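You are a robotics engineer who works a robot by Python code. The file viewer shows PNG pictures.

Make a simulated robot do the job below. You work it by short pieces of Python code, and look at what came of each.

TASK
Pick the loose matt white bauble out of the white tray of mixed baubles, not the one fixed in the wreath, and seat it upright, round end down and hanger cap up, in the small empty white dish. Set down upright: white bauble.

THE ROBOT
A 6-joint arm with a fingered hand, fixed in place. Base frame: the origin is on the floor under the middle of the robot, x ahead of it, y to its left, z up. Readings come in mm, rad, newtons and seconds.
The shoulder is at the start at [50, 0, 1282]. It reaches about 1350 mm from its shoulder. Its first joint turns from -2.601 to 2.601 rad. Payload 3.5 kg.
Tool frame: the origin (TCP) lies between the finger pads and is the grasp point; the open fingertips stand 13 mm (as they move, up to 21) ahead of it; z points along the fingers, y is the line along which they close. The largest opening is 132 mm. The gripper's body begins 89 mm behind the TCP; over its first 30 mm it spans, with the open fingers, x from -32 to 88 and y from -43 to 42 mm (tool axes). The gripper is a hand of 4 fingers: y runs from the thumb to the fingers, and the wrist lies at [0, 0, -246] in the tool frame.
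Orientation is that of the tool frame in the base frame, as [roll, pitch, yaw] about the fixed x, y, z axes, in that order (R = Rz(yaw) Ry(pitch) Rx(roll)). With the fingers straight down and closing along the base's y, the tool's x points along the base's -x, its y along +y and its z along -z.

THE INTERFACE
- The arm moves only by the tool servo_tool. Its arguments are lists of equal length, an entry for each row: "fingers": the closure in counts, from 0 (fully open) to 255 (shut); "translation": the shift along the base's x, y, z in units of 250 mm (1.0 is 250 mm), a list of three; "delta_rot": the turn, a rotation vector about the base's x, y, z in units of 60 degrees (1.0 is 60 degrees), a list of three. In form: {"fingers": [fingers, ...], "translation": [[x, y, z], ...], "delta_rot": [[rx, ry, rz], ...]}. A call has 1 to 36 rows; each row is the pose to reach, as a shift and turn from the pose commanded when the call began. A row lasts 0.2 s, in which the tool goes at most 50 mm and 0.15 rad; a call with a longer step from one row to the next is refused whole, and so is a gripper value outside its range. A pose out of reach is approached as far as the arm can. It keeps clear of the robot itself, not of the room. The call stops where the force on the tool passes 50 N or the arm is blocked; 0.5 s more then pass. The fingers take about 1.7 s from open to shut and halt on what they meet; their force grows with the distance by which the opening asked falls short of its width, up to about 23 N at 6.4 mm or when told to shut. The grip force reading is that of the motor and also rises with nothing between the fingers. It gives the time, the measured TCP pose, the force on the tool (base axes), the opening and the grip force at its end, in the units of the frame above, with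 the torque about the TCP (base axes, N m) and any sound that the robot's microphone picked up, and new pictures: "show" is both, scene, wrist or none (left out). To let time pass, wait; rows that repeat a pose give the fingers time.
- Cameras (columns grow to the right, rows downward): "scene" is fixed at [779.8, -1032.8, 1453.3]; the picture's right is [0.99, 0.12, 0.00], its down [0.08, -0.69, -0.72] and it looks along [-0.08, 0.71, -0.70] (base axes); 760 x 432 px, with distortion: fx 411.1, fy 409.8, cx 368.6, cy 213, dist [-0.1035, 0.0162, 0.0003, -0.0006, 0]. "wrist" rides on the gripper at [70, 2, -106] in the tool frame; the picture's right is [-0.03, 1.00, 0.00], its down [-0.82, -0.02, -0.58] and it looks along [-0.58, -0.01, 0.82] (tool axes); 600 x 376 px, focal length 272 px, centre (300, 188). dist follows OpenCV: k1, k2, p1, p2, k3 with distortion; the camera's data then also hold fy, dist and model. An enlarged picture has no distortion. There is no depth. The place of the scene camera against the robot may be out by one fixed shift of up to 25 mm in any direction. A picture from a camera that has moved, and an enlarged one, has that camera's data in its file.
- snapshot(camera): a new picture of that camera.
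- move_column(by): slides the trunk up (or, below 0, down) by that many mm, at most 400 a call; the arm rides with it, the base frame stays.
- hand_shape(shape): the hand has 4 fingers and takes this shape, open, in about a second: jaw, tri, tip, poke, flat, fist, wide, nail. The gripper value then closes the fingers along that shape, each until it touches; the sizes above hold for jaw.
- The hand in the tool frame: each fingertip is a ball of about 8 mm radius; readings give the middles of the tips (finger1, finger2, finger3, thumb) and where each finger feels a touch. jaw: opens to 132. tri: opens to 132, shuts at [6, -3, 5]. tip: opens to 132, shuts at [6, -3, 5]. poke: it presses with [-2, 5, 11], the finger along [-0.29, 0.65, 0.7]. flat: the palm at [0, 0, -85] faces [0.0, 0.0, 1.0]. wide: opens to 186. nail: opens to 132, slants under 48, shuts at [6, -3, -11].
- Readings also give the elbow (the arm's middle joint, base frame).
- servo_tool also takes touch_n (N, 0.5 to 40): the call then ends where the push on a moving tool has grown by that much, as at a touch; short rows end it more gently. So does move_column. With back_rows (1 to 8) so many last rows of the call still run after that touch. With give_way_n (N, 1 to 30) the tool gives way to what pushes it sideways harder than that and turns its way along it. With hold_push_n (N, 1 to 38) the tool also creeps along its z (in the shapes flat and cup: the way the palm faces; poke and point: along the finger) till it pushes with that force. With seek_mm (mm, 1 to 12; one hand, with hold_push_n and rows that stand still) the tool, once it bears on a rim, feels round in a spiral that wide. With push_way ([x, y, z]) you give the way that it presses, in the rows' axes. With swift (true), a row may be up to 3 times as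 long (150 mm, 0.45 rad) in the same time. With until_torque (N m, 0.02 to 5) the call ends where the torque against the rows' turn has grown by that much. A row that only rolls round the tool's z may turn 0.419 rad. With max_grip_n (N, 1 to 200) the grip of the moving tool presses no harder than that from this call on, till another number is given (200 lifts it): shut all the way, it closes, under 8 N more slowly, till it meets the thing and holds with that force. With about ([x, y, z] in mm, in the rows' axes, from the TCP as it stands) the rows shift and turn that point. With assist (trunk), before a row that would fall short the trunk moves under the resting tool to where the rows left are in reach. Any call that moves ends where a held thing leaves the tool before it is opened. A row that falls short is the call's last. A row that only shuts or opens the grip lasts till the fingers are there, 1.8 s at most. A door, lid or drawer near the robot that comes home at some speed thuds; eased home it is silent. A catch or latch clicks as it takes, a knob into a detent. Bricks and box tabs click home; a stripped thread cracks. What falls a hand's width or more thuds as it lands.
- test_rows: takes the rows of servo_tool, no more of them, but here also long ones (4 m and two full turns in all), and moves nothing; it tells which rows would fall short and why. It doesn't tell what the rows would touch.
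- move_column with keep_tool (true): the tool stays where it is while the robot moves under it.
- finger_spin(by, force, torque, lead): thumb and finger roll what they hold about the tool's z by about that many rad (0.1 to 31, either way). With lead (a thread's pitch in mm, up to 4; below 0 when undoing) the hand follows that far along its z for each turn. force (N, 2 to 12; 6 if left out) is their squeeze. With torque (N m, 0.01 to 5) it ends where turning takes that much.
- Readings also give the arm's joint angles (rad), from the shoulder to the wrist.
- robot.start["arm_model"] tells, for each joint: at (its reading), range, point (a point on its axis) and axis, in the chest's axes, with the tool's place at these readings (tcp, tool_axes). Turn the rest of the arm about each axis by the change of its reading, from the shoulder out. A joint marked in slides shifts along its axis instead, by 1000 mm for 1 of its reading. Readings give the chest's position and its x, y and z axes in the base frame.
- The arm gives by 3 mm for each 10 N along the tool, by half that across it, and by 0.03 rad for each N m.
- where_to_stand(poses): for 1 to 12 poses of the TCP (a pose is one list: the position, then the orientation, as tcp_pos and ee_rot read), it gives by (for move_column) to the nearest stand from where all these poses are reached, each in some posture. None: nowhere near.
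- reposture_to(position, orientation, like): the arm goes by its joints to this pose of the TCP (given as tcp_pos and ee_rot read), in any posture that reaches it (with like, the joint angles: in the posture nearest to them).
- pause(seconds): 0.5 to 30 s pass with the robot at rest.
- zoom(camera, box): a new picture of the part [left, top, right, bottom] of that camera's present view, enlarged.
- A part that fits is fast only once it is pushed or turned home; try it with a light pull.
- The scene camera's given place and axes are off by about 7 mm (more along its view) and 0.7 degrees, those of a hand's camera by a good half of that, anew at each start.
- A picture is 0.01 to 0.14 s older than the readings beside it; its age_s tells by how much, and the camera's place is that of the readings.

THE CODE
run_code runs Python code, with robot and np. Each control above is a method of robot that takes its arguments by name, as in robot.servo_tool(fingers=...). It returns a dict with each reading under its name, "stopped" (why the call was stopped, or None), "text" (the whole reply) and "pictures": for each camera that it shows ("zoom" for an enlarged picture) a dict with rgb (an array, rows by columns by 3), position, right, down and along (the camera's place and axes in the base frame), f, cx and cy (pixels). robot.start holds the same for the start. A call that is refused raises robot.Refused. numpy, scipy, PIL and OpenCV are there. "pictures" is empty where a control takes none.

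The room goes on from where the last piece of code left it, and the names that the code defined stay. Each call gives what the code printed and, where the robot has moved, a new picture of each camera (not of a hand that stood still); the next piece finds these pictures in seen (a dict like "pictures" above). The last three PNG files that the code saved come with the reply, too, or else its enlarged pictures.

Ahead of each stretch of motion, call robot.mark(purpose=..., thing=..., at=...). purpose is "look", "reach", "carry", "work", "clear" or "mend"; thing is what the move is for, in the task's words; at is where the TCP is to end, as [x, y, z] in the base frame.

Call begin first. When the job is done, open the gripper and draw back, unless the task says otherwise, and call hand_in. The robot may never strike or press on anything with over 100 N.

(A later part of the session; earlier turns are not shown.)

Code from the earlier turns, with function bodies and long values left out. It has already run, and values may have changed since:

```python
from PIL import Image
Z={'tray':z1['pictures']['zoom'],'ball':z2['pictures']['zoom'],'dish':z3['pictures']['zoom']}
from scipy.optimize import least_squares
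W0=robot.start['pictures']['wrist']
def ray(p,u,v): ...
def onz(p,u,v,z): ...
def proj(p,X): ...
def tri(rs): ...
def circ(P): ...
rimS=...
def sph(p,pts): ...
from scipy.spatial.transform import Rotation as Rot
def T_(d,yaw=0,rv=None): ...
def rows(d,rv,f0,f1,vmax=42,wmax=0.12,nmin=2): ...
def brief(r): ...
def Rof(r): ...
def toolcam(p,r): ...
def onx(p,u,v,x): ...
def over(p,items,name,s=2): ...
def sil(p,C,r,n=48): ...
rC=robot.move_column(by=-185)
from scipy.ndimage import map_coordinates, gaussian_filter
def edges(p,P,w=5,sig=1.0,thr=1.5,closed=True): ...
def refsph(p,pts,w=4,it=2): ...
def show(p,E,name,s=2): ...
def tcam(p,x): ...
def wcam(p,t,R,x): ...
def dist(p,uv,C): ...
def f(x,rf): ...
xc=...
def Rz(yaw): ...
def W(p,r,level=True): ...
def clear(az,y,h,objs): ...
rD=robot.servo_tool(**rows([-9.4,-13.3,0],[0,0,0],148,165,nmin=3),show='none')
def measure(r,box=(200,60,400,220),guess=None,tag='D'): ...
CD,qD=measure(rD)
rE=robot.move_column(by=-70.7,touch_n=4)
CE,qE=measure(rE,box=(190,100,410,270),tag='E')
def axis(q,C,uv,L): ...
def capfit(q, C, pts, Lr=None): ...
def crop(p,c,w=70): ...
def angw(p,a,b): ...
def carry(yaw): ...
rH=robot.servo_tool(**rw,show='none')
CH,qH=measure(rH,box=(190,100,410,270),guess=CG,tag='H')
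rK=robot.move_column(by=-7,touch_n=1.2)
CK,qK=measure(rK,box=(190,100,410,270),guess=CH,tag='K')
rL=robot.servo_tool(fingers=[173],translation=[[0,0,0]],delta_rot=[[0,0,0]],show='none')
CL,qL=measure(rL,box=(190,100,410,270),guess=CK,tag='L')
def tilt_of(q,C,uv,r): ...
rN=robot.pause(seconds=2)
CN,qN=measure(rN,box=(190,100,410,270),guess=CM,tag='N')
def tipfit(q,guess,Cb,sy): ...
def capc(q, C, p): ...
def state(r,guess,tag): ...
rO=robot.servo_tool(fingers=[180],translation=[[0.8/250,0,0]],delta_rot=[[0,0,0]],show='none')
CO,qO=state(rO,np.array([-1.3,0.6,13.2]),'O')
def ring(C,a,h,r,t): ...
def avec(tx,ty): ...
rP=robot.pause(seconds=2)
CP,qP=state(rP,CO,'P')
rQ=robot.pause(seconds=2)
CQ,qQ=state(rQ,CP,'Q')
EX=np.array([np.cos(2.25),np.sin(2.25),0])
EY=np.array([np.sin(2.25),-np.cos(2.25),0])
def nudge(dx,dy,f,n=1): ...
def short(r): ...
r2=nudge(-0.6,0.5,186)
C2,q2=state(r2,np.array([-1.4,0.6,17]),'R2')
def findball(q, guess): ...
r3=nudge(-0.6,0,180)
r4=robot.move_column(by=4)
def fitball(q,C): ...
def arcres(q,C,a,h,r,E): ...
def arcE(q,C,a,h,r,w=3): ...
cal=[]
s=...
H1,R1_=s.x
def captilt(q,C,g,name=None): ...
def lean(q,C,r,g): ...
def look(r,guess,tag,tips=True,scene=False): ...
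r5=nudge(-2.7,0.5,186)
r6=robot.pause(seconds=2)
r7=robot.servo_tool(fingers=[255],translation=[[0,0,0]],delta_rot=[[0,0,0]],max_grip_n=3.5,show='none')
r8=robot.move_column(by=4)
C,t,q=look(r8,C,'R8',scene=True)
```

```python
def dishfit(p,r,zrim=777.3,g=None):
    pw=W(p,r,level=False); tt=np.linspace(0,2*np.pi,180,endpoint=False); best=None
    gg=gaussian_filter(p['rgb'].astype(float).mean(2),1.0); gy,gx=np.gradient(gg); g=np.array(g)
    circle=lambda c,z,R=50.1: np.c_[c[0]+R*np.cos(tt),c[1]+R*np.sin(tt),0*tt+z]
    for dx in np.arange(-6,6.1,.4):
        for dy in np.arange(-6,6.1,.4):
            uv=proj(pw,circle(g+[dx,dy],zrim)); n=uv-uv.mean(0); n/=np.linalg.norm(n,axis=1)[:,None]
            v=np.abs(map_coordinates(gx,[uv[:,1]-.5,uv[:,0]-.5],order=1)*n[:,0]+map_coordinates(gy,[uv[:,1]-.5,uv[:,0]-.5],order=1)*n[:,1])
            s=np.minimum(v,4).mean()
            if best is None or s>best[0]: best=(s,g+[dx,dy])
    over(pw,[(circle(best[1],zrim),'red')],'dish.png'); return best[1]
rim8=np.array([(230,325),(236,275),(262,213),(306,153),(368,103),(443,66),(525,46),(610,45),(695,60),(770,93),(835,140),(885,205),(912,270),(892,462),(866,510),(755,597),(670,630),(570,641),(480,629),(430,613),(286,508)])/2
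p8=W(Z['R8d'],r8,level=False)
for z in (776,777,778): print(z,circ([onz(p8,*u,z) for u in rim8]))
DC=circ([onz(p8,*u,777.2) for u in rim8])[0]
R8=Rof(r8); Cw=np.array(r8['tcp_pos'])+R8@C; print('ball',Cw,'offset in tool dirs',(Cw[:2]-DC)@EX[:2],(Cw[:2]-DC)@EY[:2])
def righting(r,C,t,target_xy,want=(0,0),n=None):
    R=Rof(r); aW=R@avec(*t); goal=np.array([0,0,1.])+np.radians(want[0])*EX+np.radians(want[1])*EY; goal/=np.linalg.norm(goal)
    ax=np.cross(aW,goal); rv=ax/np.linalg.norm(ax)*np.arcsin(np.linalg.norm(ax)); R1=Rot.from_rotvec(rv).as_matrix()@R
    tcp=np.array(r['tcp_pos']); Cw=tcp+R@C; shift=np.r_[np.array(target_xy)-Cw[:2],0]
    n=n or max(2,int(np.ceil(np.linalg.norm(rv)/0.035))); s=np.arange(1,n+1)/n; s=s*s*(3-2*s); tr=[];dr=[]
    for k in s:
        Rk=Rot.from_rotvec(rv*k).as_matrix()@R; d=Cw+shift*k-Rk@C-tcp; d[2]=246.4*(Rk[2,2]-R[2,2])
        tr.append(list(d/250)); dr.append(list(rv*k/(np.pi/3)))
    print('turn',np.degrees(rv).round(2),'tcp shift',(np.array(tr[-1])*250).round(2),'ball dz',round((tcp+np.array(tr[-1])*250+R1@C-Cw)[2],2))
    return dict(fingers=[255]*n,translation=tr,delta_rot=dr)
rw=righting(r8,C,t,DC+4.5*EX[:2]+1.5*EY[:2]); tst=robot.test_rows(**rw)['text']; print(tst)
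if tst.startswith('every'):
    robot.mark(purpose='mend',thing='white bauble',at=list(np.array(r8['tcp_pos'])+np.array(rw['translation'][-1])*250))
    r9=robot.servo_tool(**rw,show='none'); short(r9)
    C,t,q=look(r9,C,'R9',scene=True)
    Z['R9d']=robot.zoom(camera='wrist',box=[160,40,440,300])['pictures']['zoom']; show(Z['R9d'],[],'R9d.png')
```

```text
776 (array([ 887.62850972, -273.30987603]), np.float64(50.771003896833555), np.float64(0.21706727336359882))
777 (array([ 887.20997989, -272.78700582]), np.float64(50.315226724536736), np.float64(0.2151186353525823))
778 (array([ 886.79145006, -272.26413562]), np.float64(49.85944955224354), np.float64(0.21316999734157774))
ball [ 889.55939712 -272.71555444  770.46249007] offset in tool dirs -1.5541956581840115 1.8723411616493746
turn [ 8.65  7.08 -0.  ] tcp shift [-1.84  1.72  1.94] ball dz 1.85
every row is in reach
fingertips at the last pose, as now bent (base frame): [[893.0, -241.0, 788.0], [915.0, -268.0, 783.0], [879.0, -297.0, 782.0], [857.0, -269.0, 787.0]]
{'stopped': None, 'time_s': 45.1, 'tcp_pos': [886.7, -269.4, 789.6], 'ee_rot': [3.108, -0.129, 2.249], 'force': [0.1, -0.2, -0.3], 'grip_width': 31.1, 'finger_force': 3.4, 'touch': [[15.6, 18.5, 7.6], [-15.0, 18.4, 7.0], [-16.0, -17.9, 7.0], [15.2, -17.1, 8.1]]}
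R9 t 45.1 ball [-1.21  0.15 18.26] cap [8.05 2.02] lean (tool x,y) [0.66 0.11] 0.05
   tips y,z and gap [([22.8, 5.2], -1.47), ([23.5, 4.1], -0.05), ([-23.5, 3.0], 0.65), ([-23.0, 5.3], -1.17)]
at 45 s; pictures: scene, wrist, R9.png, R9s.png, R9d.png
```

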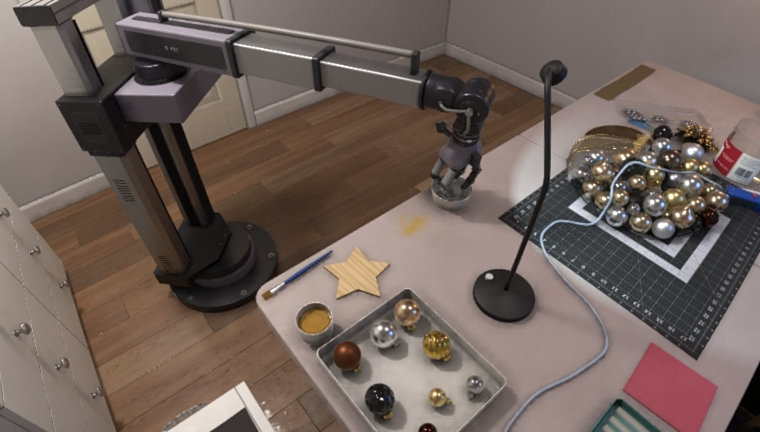

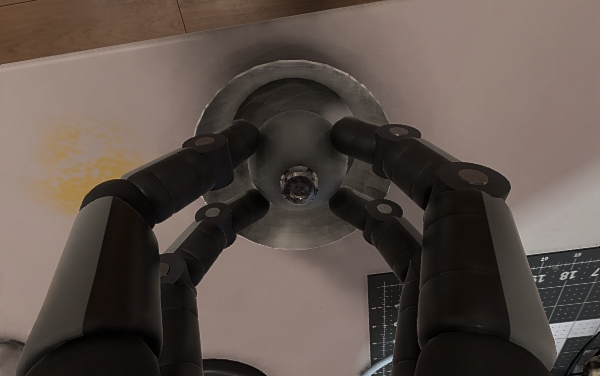

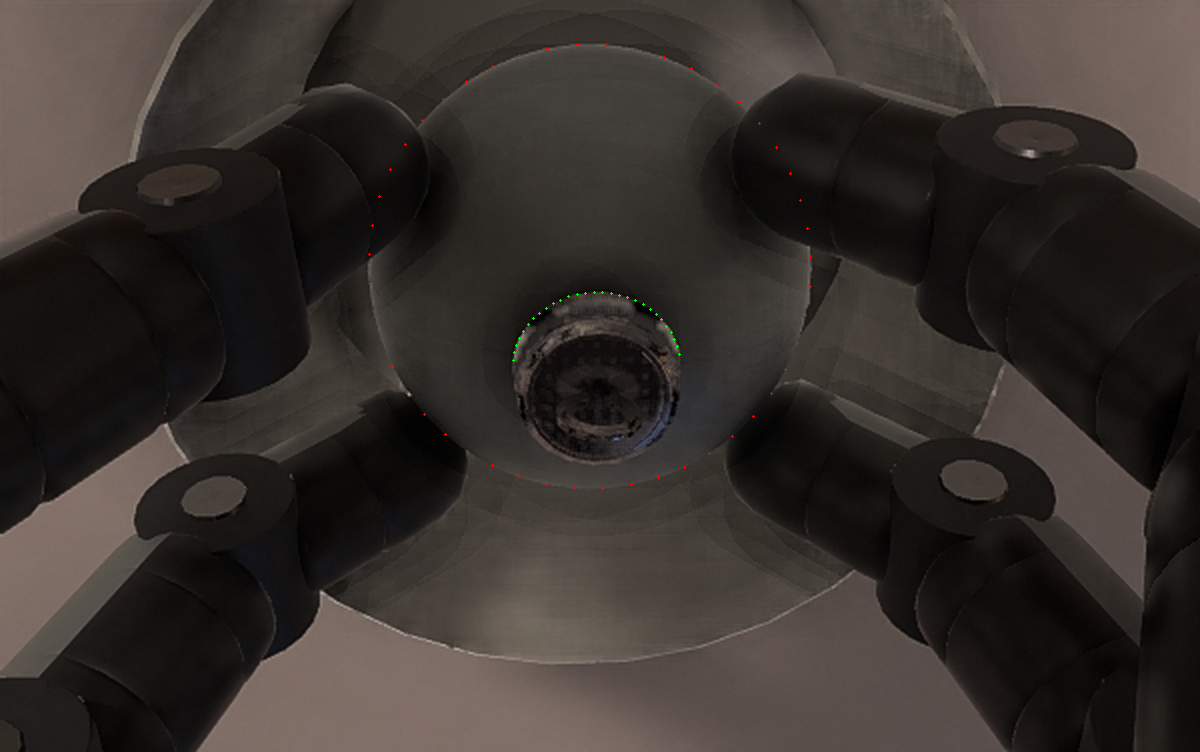

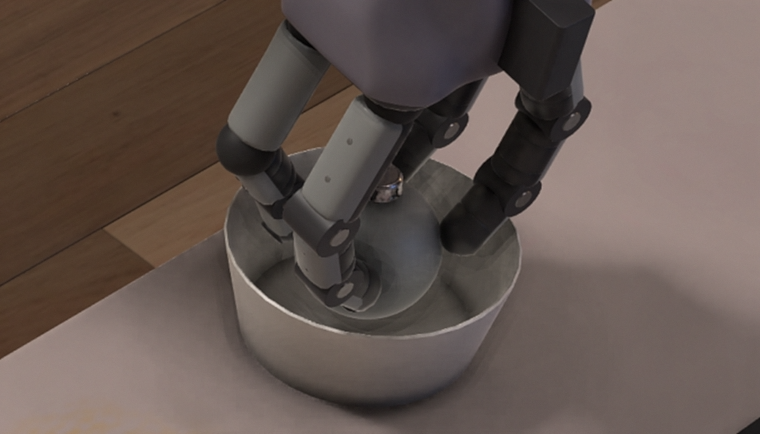

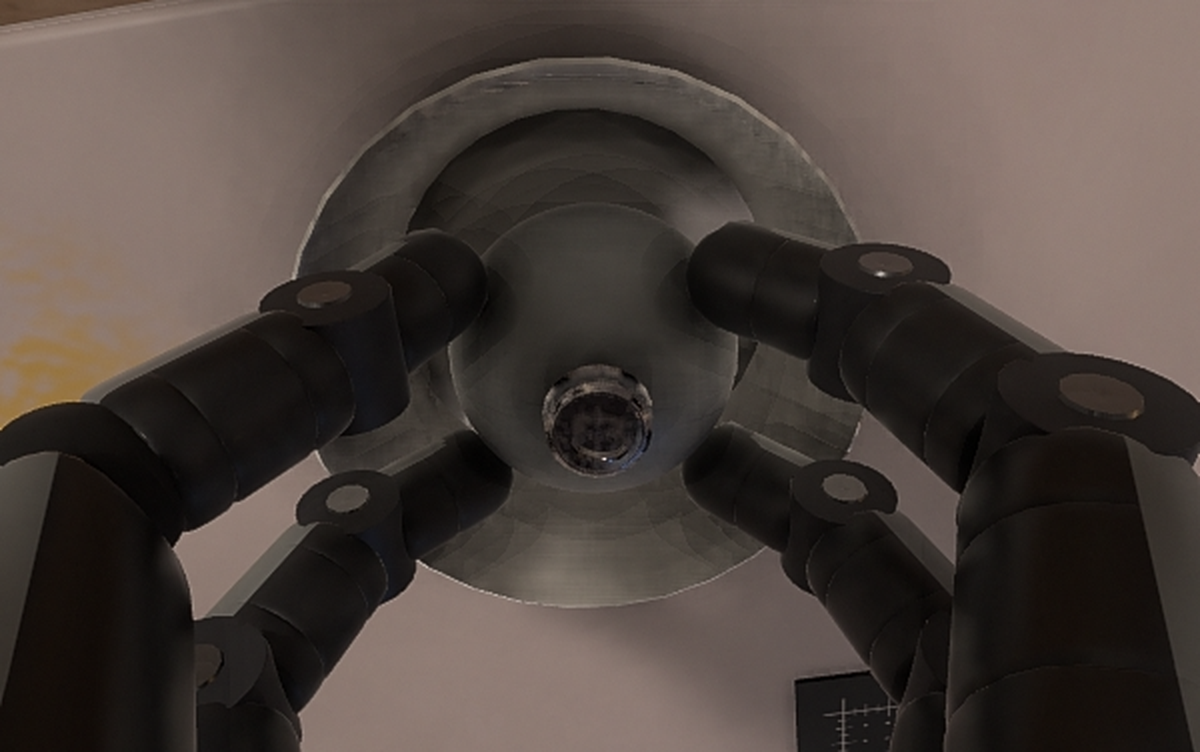

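```python
rim9=np.array([(295,275),(300,250),(318,200),(355,150),(407,106),(470,75),(540,58),(610,57),(682,70),(745,98),(800,140),(840,190),(860,238),(860,425),(842,462),(768,548),(700,584),(600,607),(520,600),(460,582),(415,560),(316,452)])/2
p9=W(Z['R9d'],r9,level=False); DC9=circ([onz(p9,*u,777.2) for u in rim9]); print(DC9); DC9=DC9[0]
R9=Rof(r9); T9=np.array(r9['tcp_pos']); Cw=T9+R9@C; print('ball',Cw,(Cw[:2]-DC9)@EX[:2],(Cw[:2]-DC9)@EY[:2])
def rimclear(T,R,cen,ys):
    out=[]
    for (sx,sy),y in zip(((1,1),(-1,1),(-1,-1),(1,-1)),ys):
        a=np.array([18*sx,sy*y,5]); b=np.array([18*sx,sy*(y+(14.5 if (sx,sy)!=(1,-1) else 9)),-12])
        P=T+(a+np.outer(np.linspace(0,1,21),b-a))@R.T; rr=np.linalg.norm(P[:,:2]-cen,axis=1)
        out.append(round(float(np.min(np.hypot(np.maximum(46-rr,0),np.maximum(P[:,2]-779.8,0)))-8),1))
    return out
print('check on state P (touching):',rimclear(np.array(rP['tcp_pos']),Rof(rP),np.array([883.6,-269.3]),[26.6,27.3,26.3,27.2]))
for sh in ((0,0),(1.5,0),(1.5,1),(3,1)):
    print(sh,rimclear(T9-[0,0,Cw[2]-766.6]+sh[0]*EX+sh[1]*EY,R9,DC9,[25.8]*4))
```

```text
(array([ 887.04241183, -271.10481779]), np.float64(50.00434601103471), np.float64(0.2462841969038163))
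ball [ 886.5737481  -268.03285384  771.3477853 ] 2.684614997810337 1.565072039008228
check on state P (touching): [0.4, 1.2, 1.3, 2.0]
(0, 0) [4.6, 3.0, 2.6, 5.7]
(1.5, 0) [3.8, 3.5, 3.1, 4.8]
(1.5, 1) [3.1, 2.8, 3.8, 5.6]
(3, 1) [2.3, 3.3, 4.2, 4.6]
at 45 s; pictures: none, as the robot has not moved
```

```python
rw=righting(r9,C,t,Cw[:2]+1.5*EX[:2]+0.3*EY[:2],want=(-0.3,0))
robot.mark(purpose='mend',thing='white bauble',at=[886.5,-268.5,785])
r10=robot.servo_tool(**rw,show='none'); short(r10)
C,t,q=look(r10,C,'R10')
r11=robot.move_column(by=-7,touch_n=0.9); short(r11); print(r11['trunk travel left (down, up)'])
C,t,q=look(r11,C,'R11',scene=True)
```

```text
turn [ 0.82  0.51 -0.  ] tcp shift [-0.55  1.1   0.58] ball dz 0.6
{'stopped': None, 'time_s': 46.0, 'tcp_pos': [884.9, -269.8, 791.3], 'ee_rot': [3.102, -0.151, 2.25], 'force': [0.8, 0.5, -0.2], 'grip_width': 31.1, 'finger_force': 2.6, 'touch': [[15.4, 18.5, 7.1], [-15.0, 17.3, 7.4], [-15.3, -17.7, 6.6], [15.2, -19.0, 8.4]]}
R10 t 46.0 ball [-1.21  0.14 18.27] cap [8.05 2.03] lean (tool x,y) [-0.6  -0.21] 0.04
   tips y,z and gap [([22.8, 5.2], -1.48), ([23.4, 4.1], -0.12), ([-23.5, 3.0], 0.66), ([-22.9, 5.1], -1.1)]
{'stopped': 'the force on the tool changed by as much as was asked; the commanded pose is now the measured one', 'time_s': 47.3, 'tcp_pos': [885.4, -268.6, 784.8], 'ee_rot': [3.102, -0.151, 2.25], 'force': [0.7, -0.6, 2.1], 'grip_width': 31.1, 'finger_force': 2.9, 'touch': [[14.8, 17.9, 7.0], [-14.8, 17.9, 6.8], [-14.0, -18.5, 7.0], [14.8, -18.5, 7.3]]}
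[-693.0, 277.0]
R11 t 47.3 ball [-1.2   0.18 17.97] cap [8.21 1.93] lean (tool x,y) [-0.44 -0.31] 0.05
   tips y,z and gap [([22.8, 5.2], -1.62), ([23.4, 4.0], -0.23), ([-22.6, 4.4], -0.73), ([-22.9, 5.2], -1.28)]
at 47 s; pictures: scene, wrist, R10.png, R11.png, R11s.png
```

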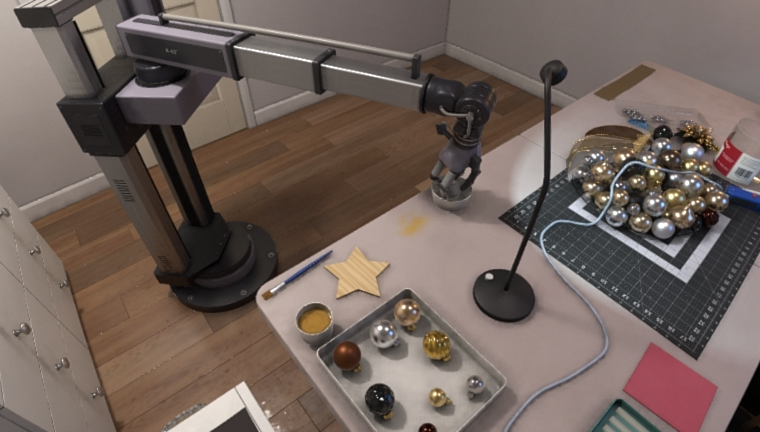

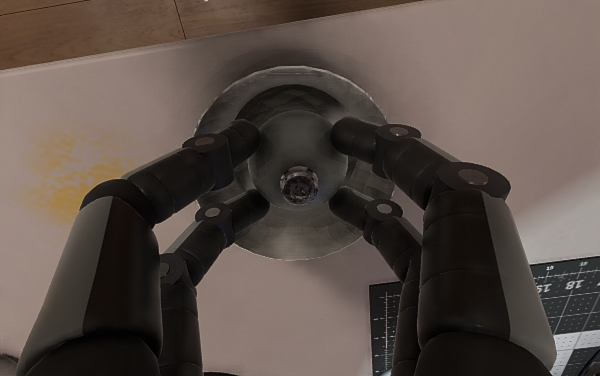

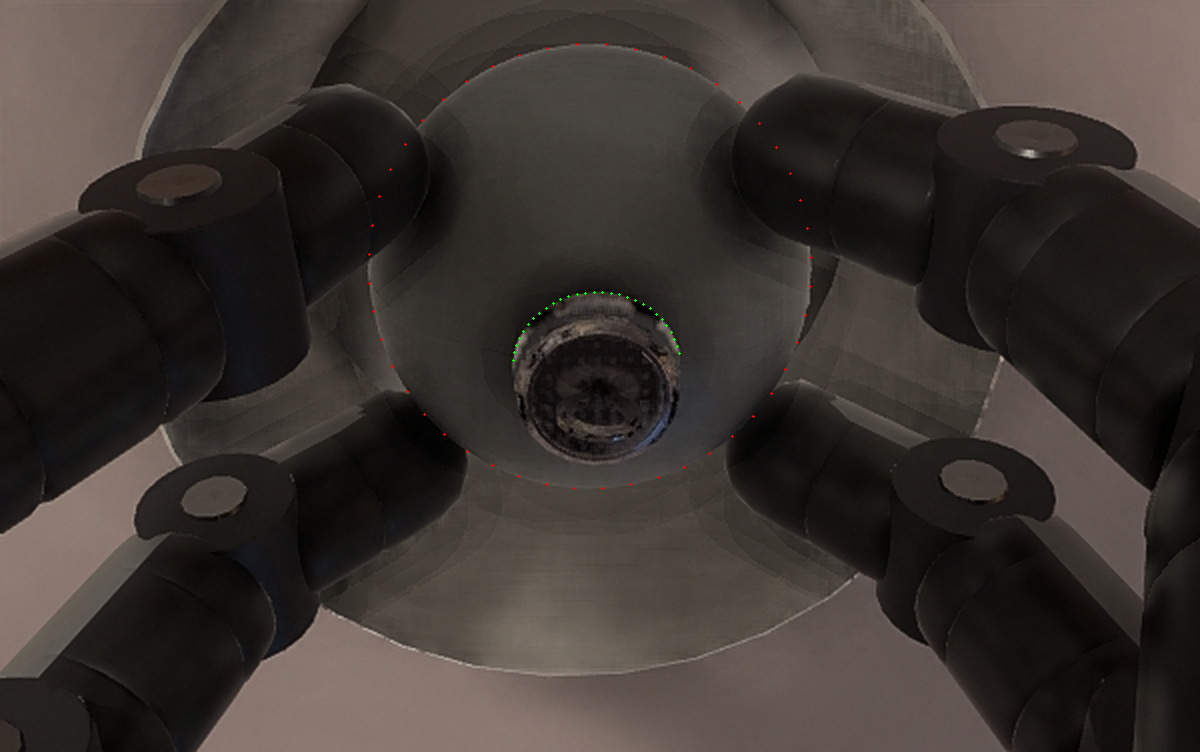

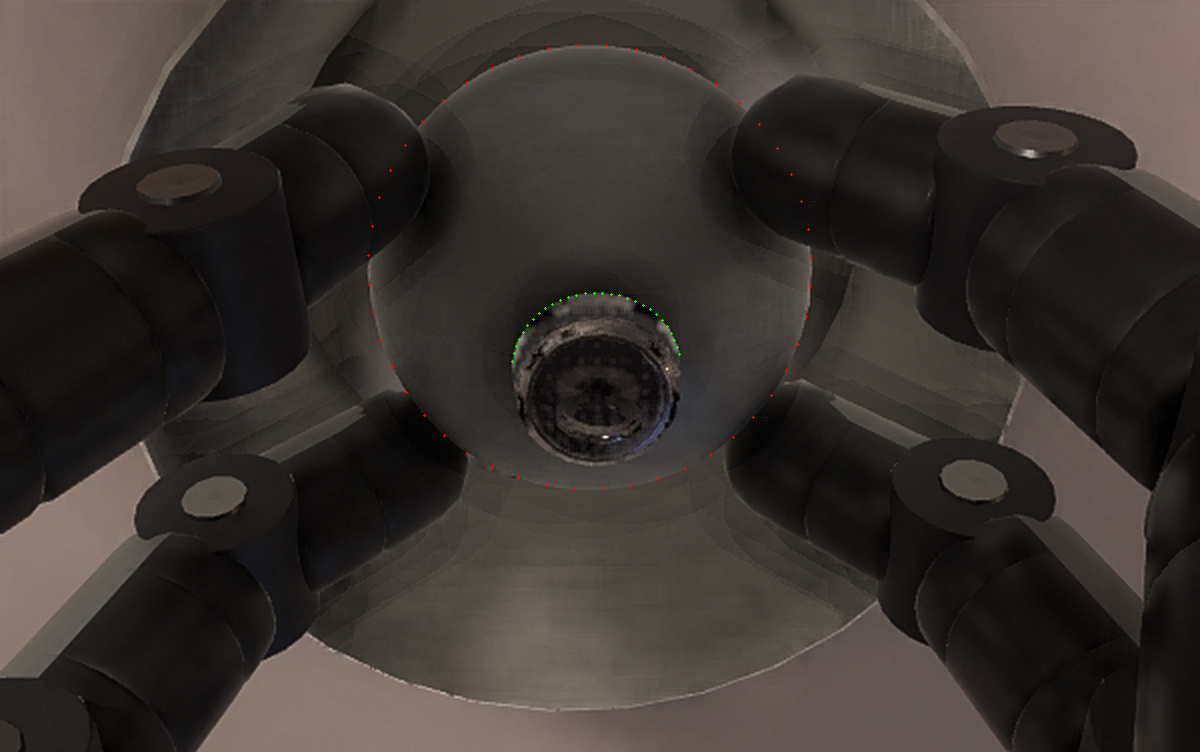

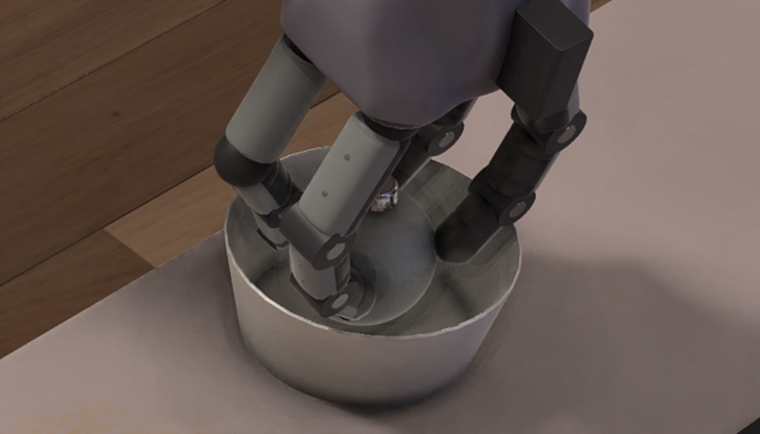

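```python
robot.mark(purpose='clear',thing='white bauble',at=[885.5,-268.6,785])
r12=robot.servo_tool(fingers=[184],translation=[[0,0,0]],delta_rot=[[0,0,0]],show='none'); short(r12)
C,t,q=look(r12,C,'R12')
r13=robot.pause(seconds=2); short(r13)
C,t,q=look(r13,C,'R13',scene=True)
```

```text
{'stopped': None, 'time_s': 48.4, 'tcp_pos': [885.5, -268.6, 784.6], 'ee_rot': [3.102, -0.151, 2.25], 'force': [1.1, -0.7, 0.1], 'grip_width': 36.2, 'finger_force': 0.0, 'touch': None}
R12 t 48.4 ball [-1.45 -0.11 17.67] cap [7.63 2.06] lean (tool x,y) [-1.02 -0.18] 0.05
   tips y,z and gap [([25.5, 5.0], 0.7), ([25.9, 4.7], 1.34), ([-25.3, 4.4], 0.8), ([-26.2, 5.4], 0.86)]
{'stopped': None, 'time_s': 50.4, 'tcp_pos': [885.5, -268.7, 784.6], 'ee_rot': [3.102, -0.151, 2.25], 'force': [0.2, -0.2, 0.2], 'grip_width': 36.6, 'finger_force': 0.0, 'touch': None}
R13 t 50.4 ball [-1.44 -0.12 17.69] cap [7.59 2.08] lean (tool x,y) [-1.06 -0.16] 0.04
   tips y,z and gap [([25.7, 5.0], 0.77), ([25.9, 4.7], 1.37), ([-26.0, 4.6], 1.27), ([-26.4, 5.3], 1.08)]
at 50 s; pictures: scene, wrist, R12.png, R13.png, R13s.png
```

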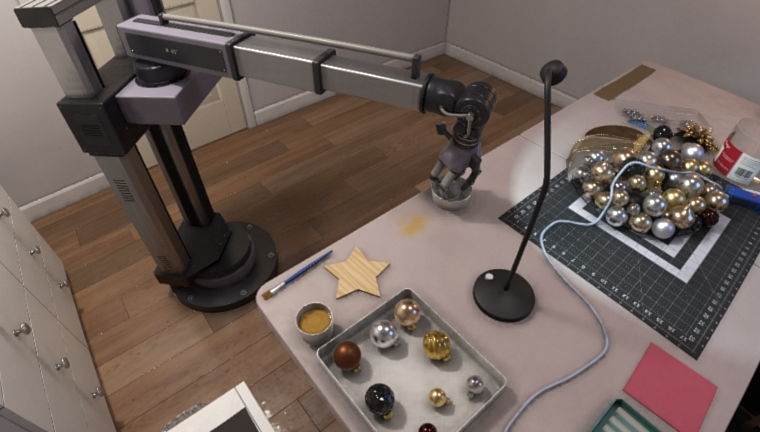

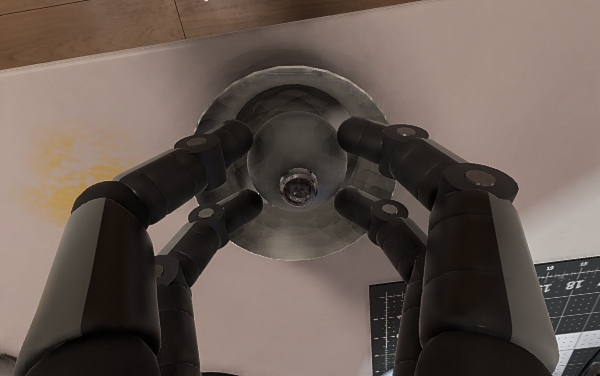

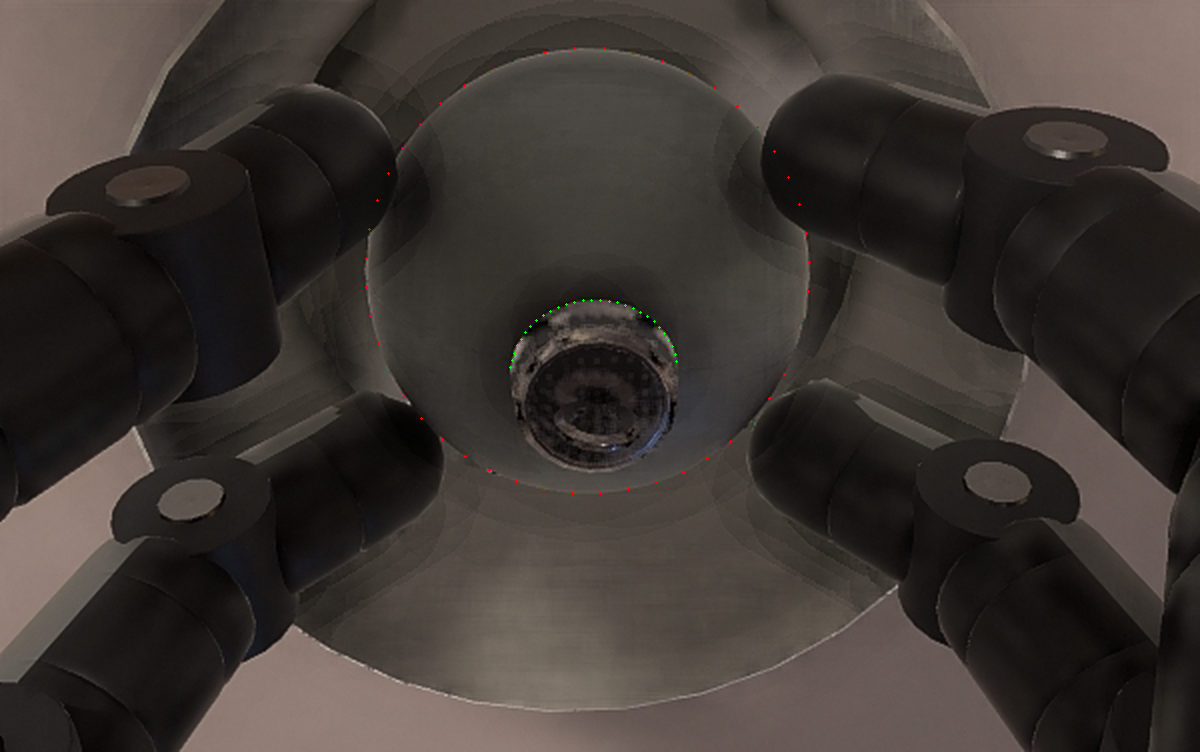

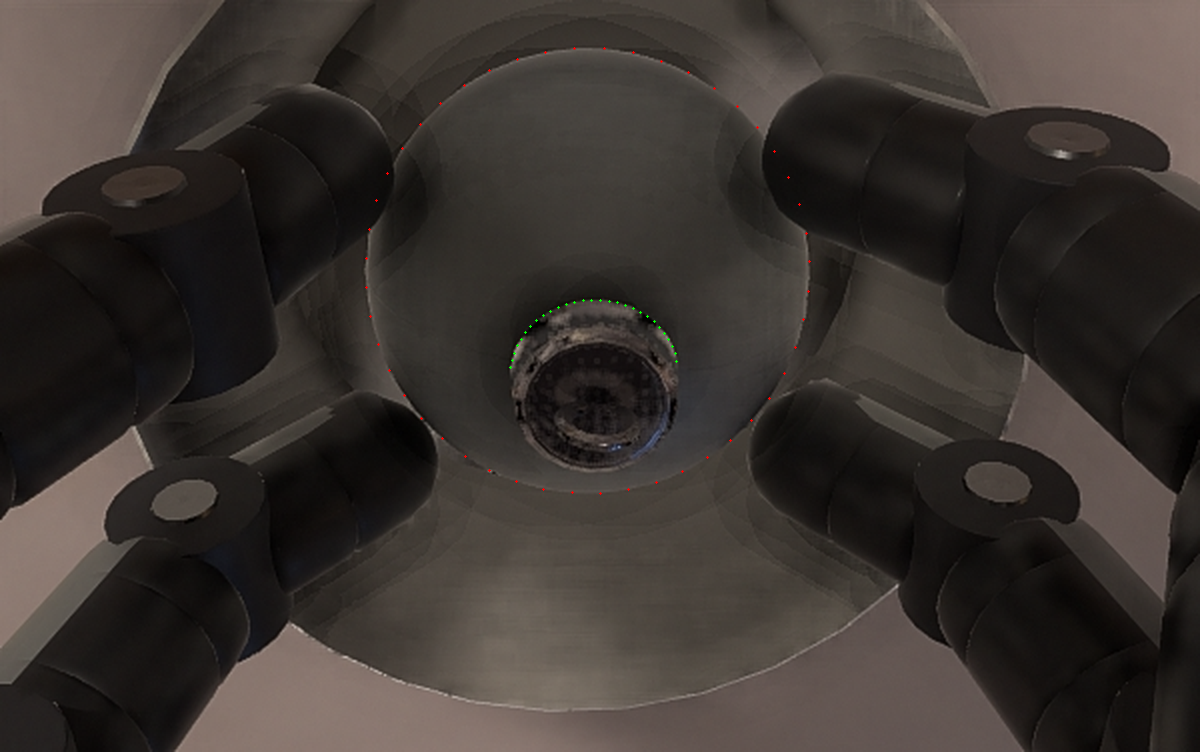

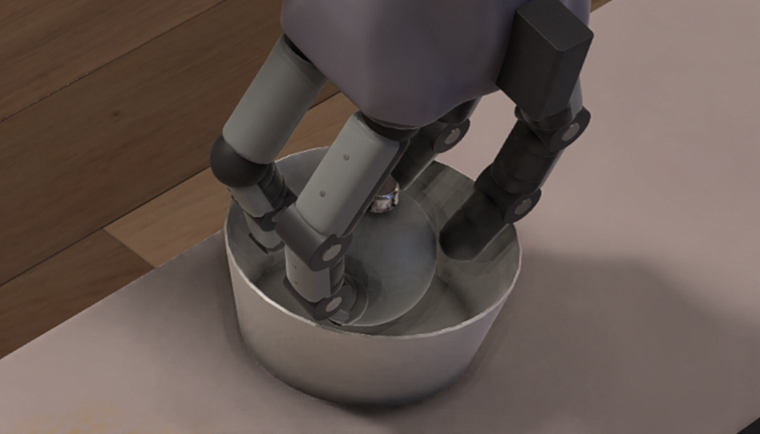

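```python
r14=robot.pause(seconds=12); short(r14)
C,t,q=look(r14,C,'R14')
```

```text
{'stopped': None, 'time_s': 62.4, 'tcp_pos': [885.5, -268.6, 784.6], 'ee_rot': [3.102, -0.151, 2.25], 'force': [0.0, 0.2, 0.0], 'grip_width': 36.6, 'finger_force': 0.0, 'touch': None}
R14 t 62.4 ball [-1.44 -0.13 17.68] cap [7.6 2.1] lean (tool x,y) [-1.06 -0.14] 0.05
   tips y,z and gap [([25.6, 5.0], 0.79), ([25.9, 4.7], 1.4), ([-25.9, 4.6], 1.25), ([-26.5, 5.5], 1.02)]
at 62 s; pictures: scene, wrist, R14.png
```

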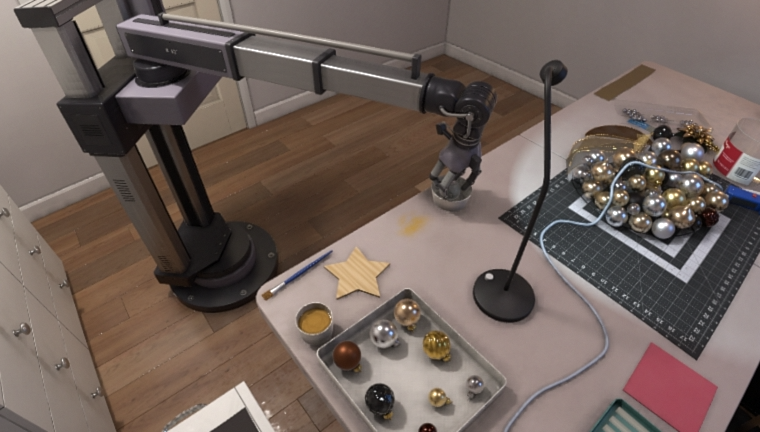

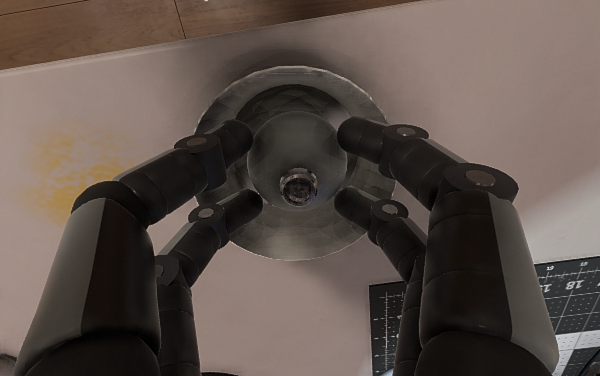

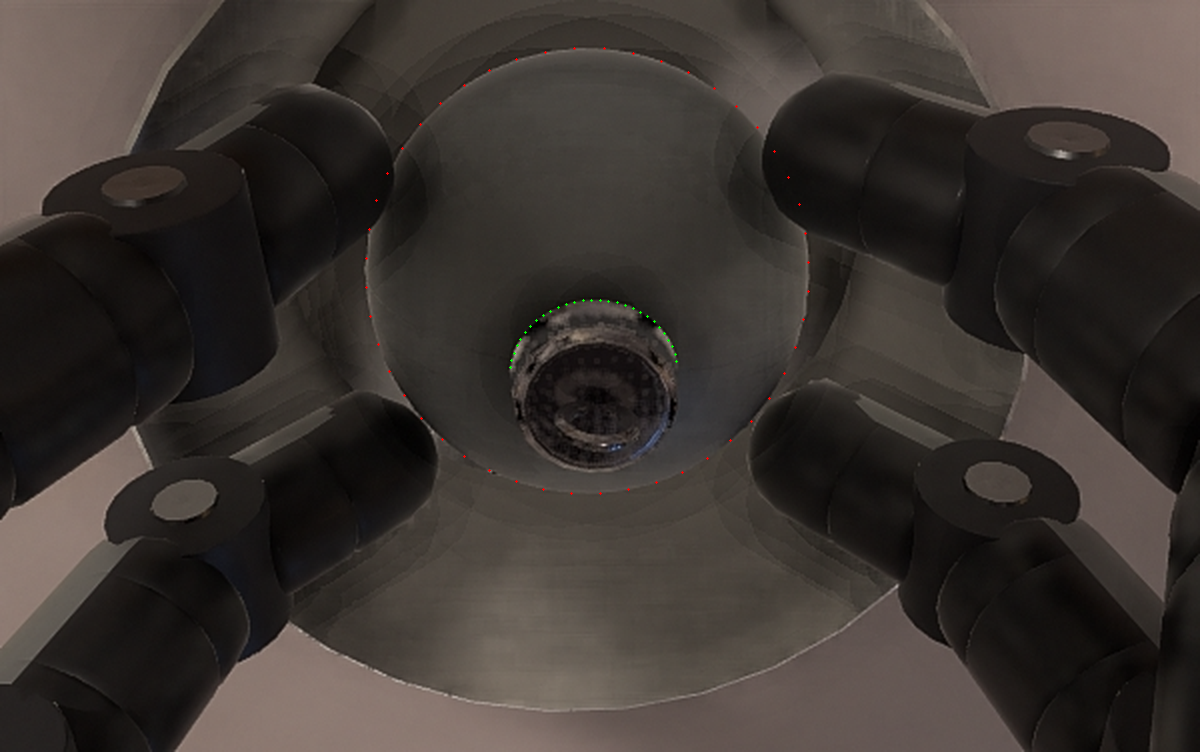

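```python
robot.mark(purpose='clear',thing='white bauble',at=[885.5,-268.6,860])
r15=robot.move_column(by=75); short(r15)
def farlook(r,Cw,tag):
    Rr=Rof(r); g=Rr.T@(Cw-np.array(r['tcp_pos'])); qq=tcam(W0,xc); u,v=proj(qq,g)[0]; w=272*25/np.linalg.norm(g-qq['position'])*1.9
    p=robot.zoom(camera='wrist',box=[int(u-w*1.3),int(max(0,v-w)),int(u+w*1.3),int(v+w)])['pictures']['zoom']; q=tcam(p,xc)
    C=fitball(q,findball(q,g)); up=np.degrees(np.arcsin((Rr.T@[0,0,1])[:2])); print('ball',(np.array(r['tcp_pos'])+Rr@C).round(1),end=' ')
    t=lean(q,C,r,up+[-1,0]); over(q,[(sil(q,C,25),'red'),(ring(C,avec(*t),H1,R1_,np.linspace(-1.4,1.4,29)+np.pi),'lime')],tag+'.png'); return t-up
BW=np.array(r14['tcp_pos'])+Rof(r14)@C
l=farlook(r15,BW,'S1')
if r15['stopped'] is None and np.linalg.norm(l)<2.5:
    rv=Rot.from_matrix(Rz(2.25)@Rof(r15).T).as_rotvec()
    rw=rows([-70,75,246.4*(-1-Rof(r15)[2,2])],rv,184,0,vmax=20,nmin=9); tst=robot.test_rows(**rw)['text']; print(tst)
    robot.mark(purpose='clear',thing='white bauble',at=[815,-194,857])
    r16=robot.servo_tool(**rw,show='none'); short(r16)
Z['fin']=robot.zoom(camera='scene',box=[410,160,490,220])['pictures']['zoom']; Image.fromarray(Z['fin']['rgb']).save('fin.png')
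```

```text
{'stopped': None, 'time_s': 63.8, 'tcp_pos': [884.9, -269.6, 860.6], 'ee_rot': [3.102, -0.151, 2.25], 'force': [-0.3, -0.1, -0.3], 'grip_width': 36.6, 'finger_force': 0.1, 'touch': None}
ball [ 885.  -268.4  766.2] cap [7.33 2.7 ] lean (tool x,y) [-1.32  0.46] 0.06
every row is in reach
fingertips at the last pose, as now bent (base frame): [[824.0, -163.0, 851.0], [847.0, -191.0, 851.0], [806.0, -224.0, 851.0], [784.0, -196.0, 851.0]]
{'stopped': None, 'time_s': 66.1, 'tcp_pos': [815.4, -192.5, 855.0], 'ee_rot': [3.14, -0.002, 2.247], 'force': [0.2, -0.1, 0.0], 'grip_width': 110.0, 'finger_force': 0.1, 'touch': None}
at 66 s; pictures: scene, wrist, S1.png, fin.png
```

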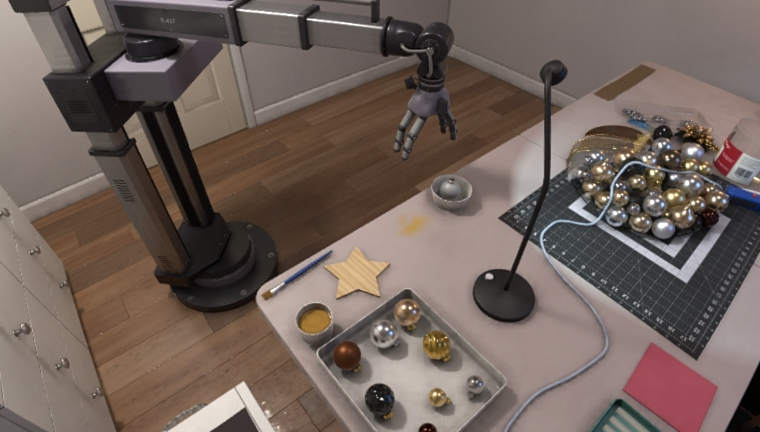

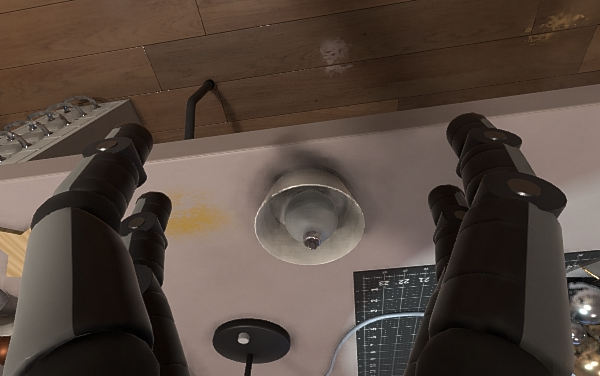

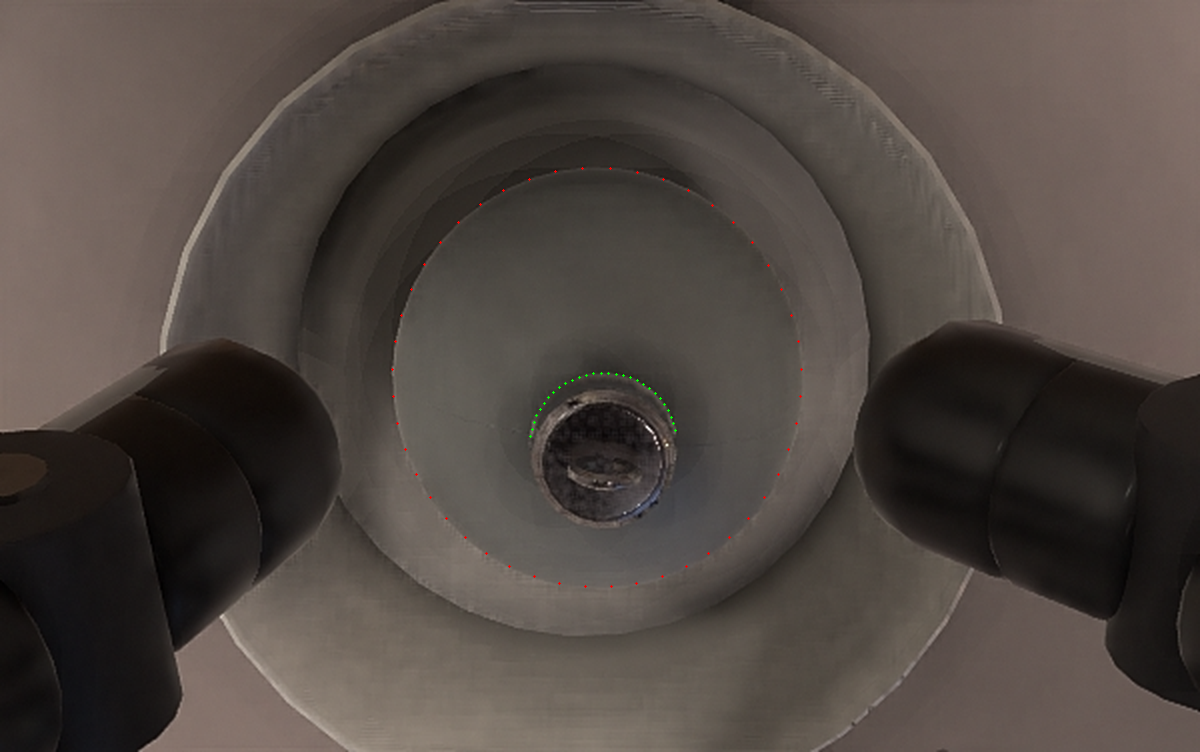

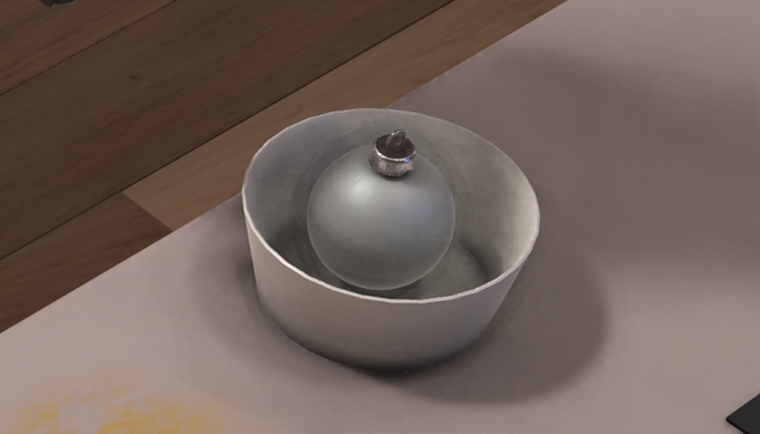

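```python
r17=robot.pause(seconds=5); short(r17)
l=farlook(r17,BW,'S2')
a=robot.zoom(camera='scene',box=[410,160,490,220])['pictures']['zoom']
b=robot.zoom(camera='scene',box=[300,280,520,432])['pictures']['zoom']
Image.fromarray(a['rgb']).save('fin2.png'); Image.fromarray(np.vstack([Z['tray']['rgb'],b['rgb']])).save('traycmp.png')
print('dish moved',(circ([onz(a,u+11,v+7,797) for u,v in rimS])[0]-circ([onz(Z['dish'],*u,797) for u in rimS])[0]).round(1))
```

```text
{'stopped': None, 'time_s': 71.3, 'tcp_pos': [815.3, -192.8, 855.0], 'ee_rot': [3.139, -0.002, 2.247], 'force': [-0.3, 0.3, 0.4], 'grip_width': 132.0, 'finger_force': 0.0, 'touch': None}
ball [ 885.9 -266.3  765.6] cap [-1.14  0.04] lean (tool x,y) [-1.25 -0.11] 0.06
dish moved [ 3.7 -3.3]
at 71 s; pictures: scene, wrist, S2.png, fin2.png, traycmp.png
```

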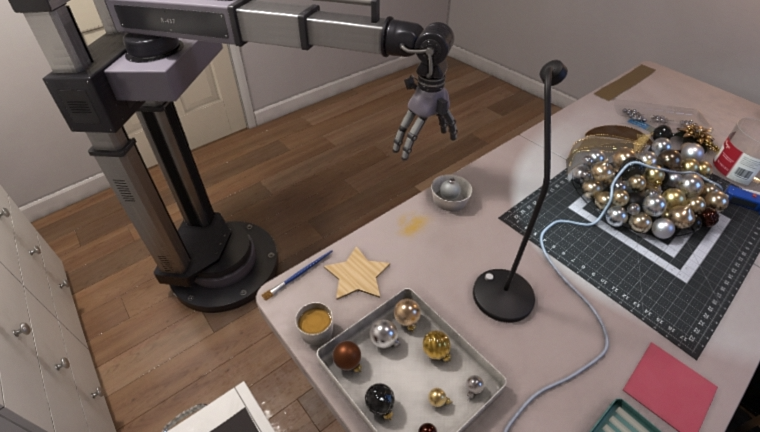

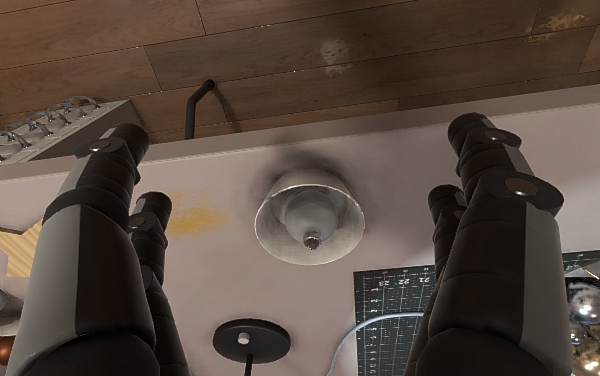

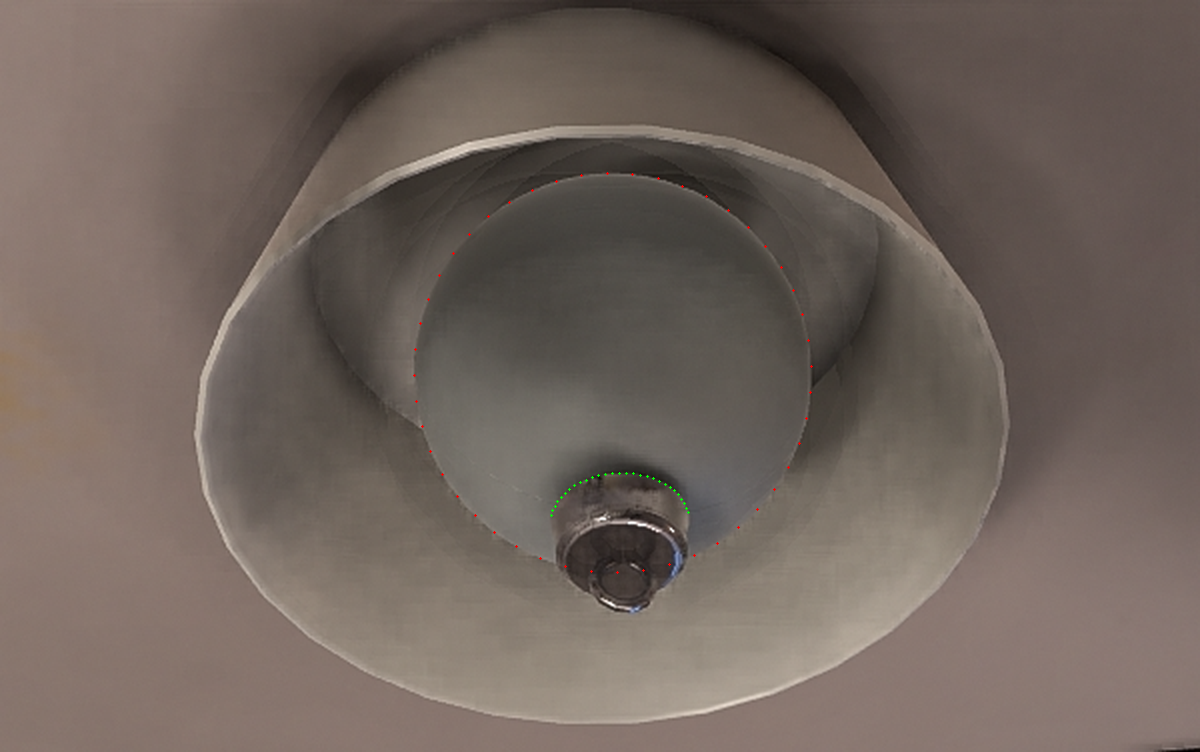

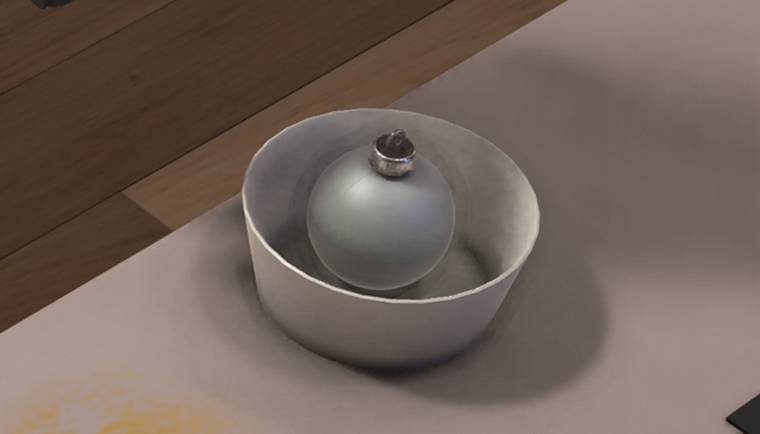

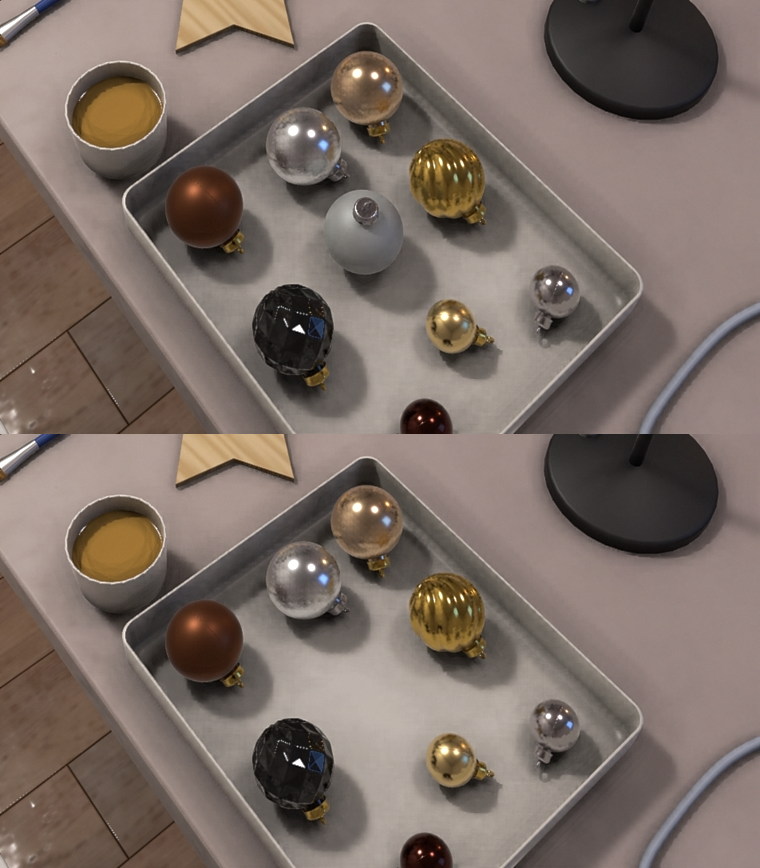

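Request:
hand_in()

```text
Handed in.
```

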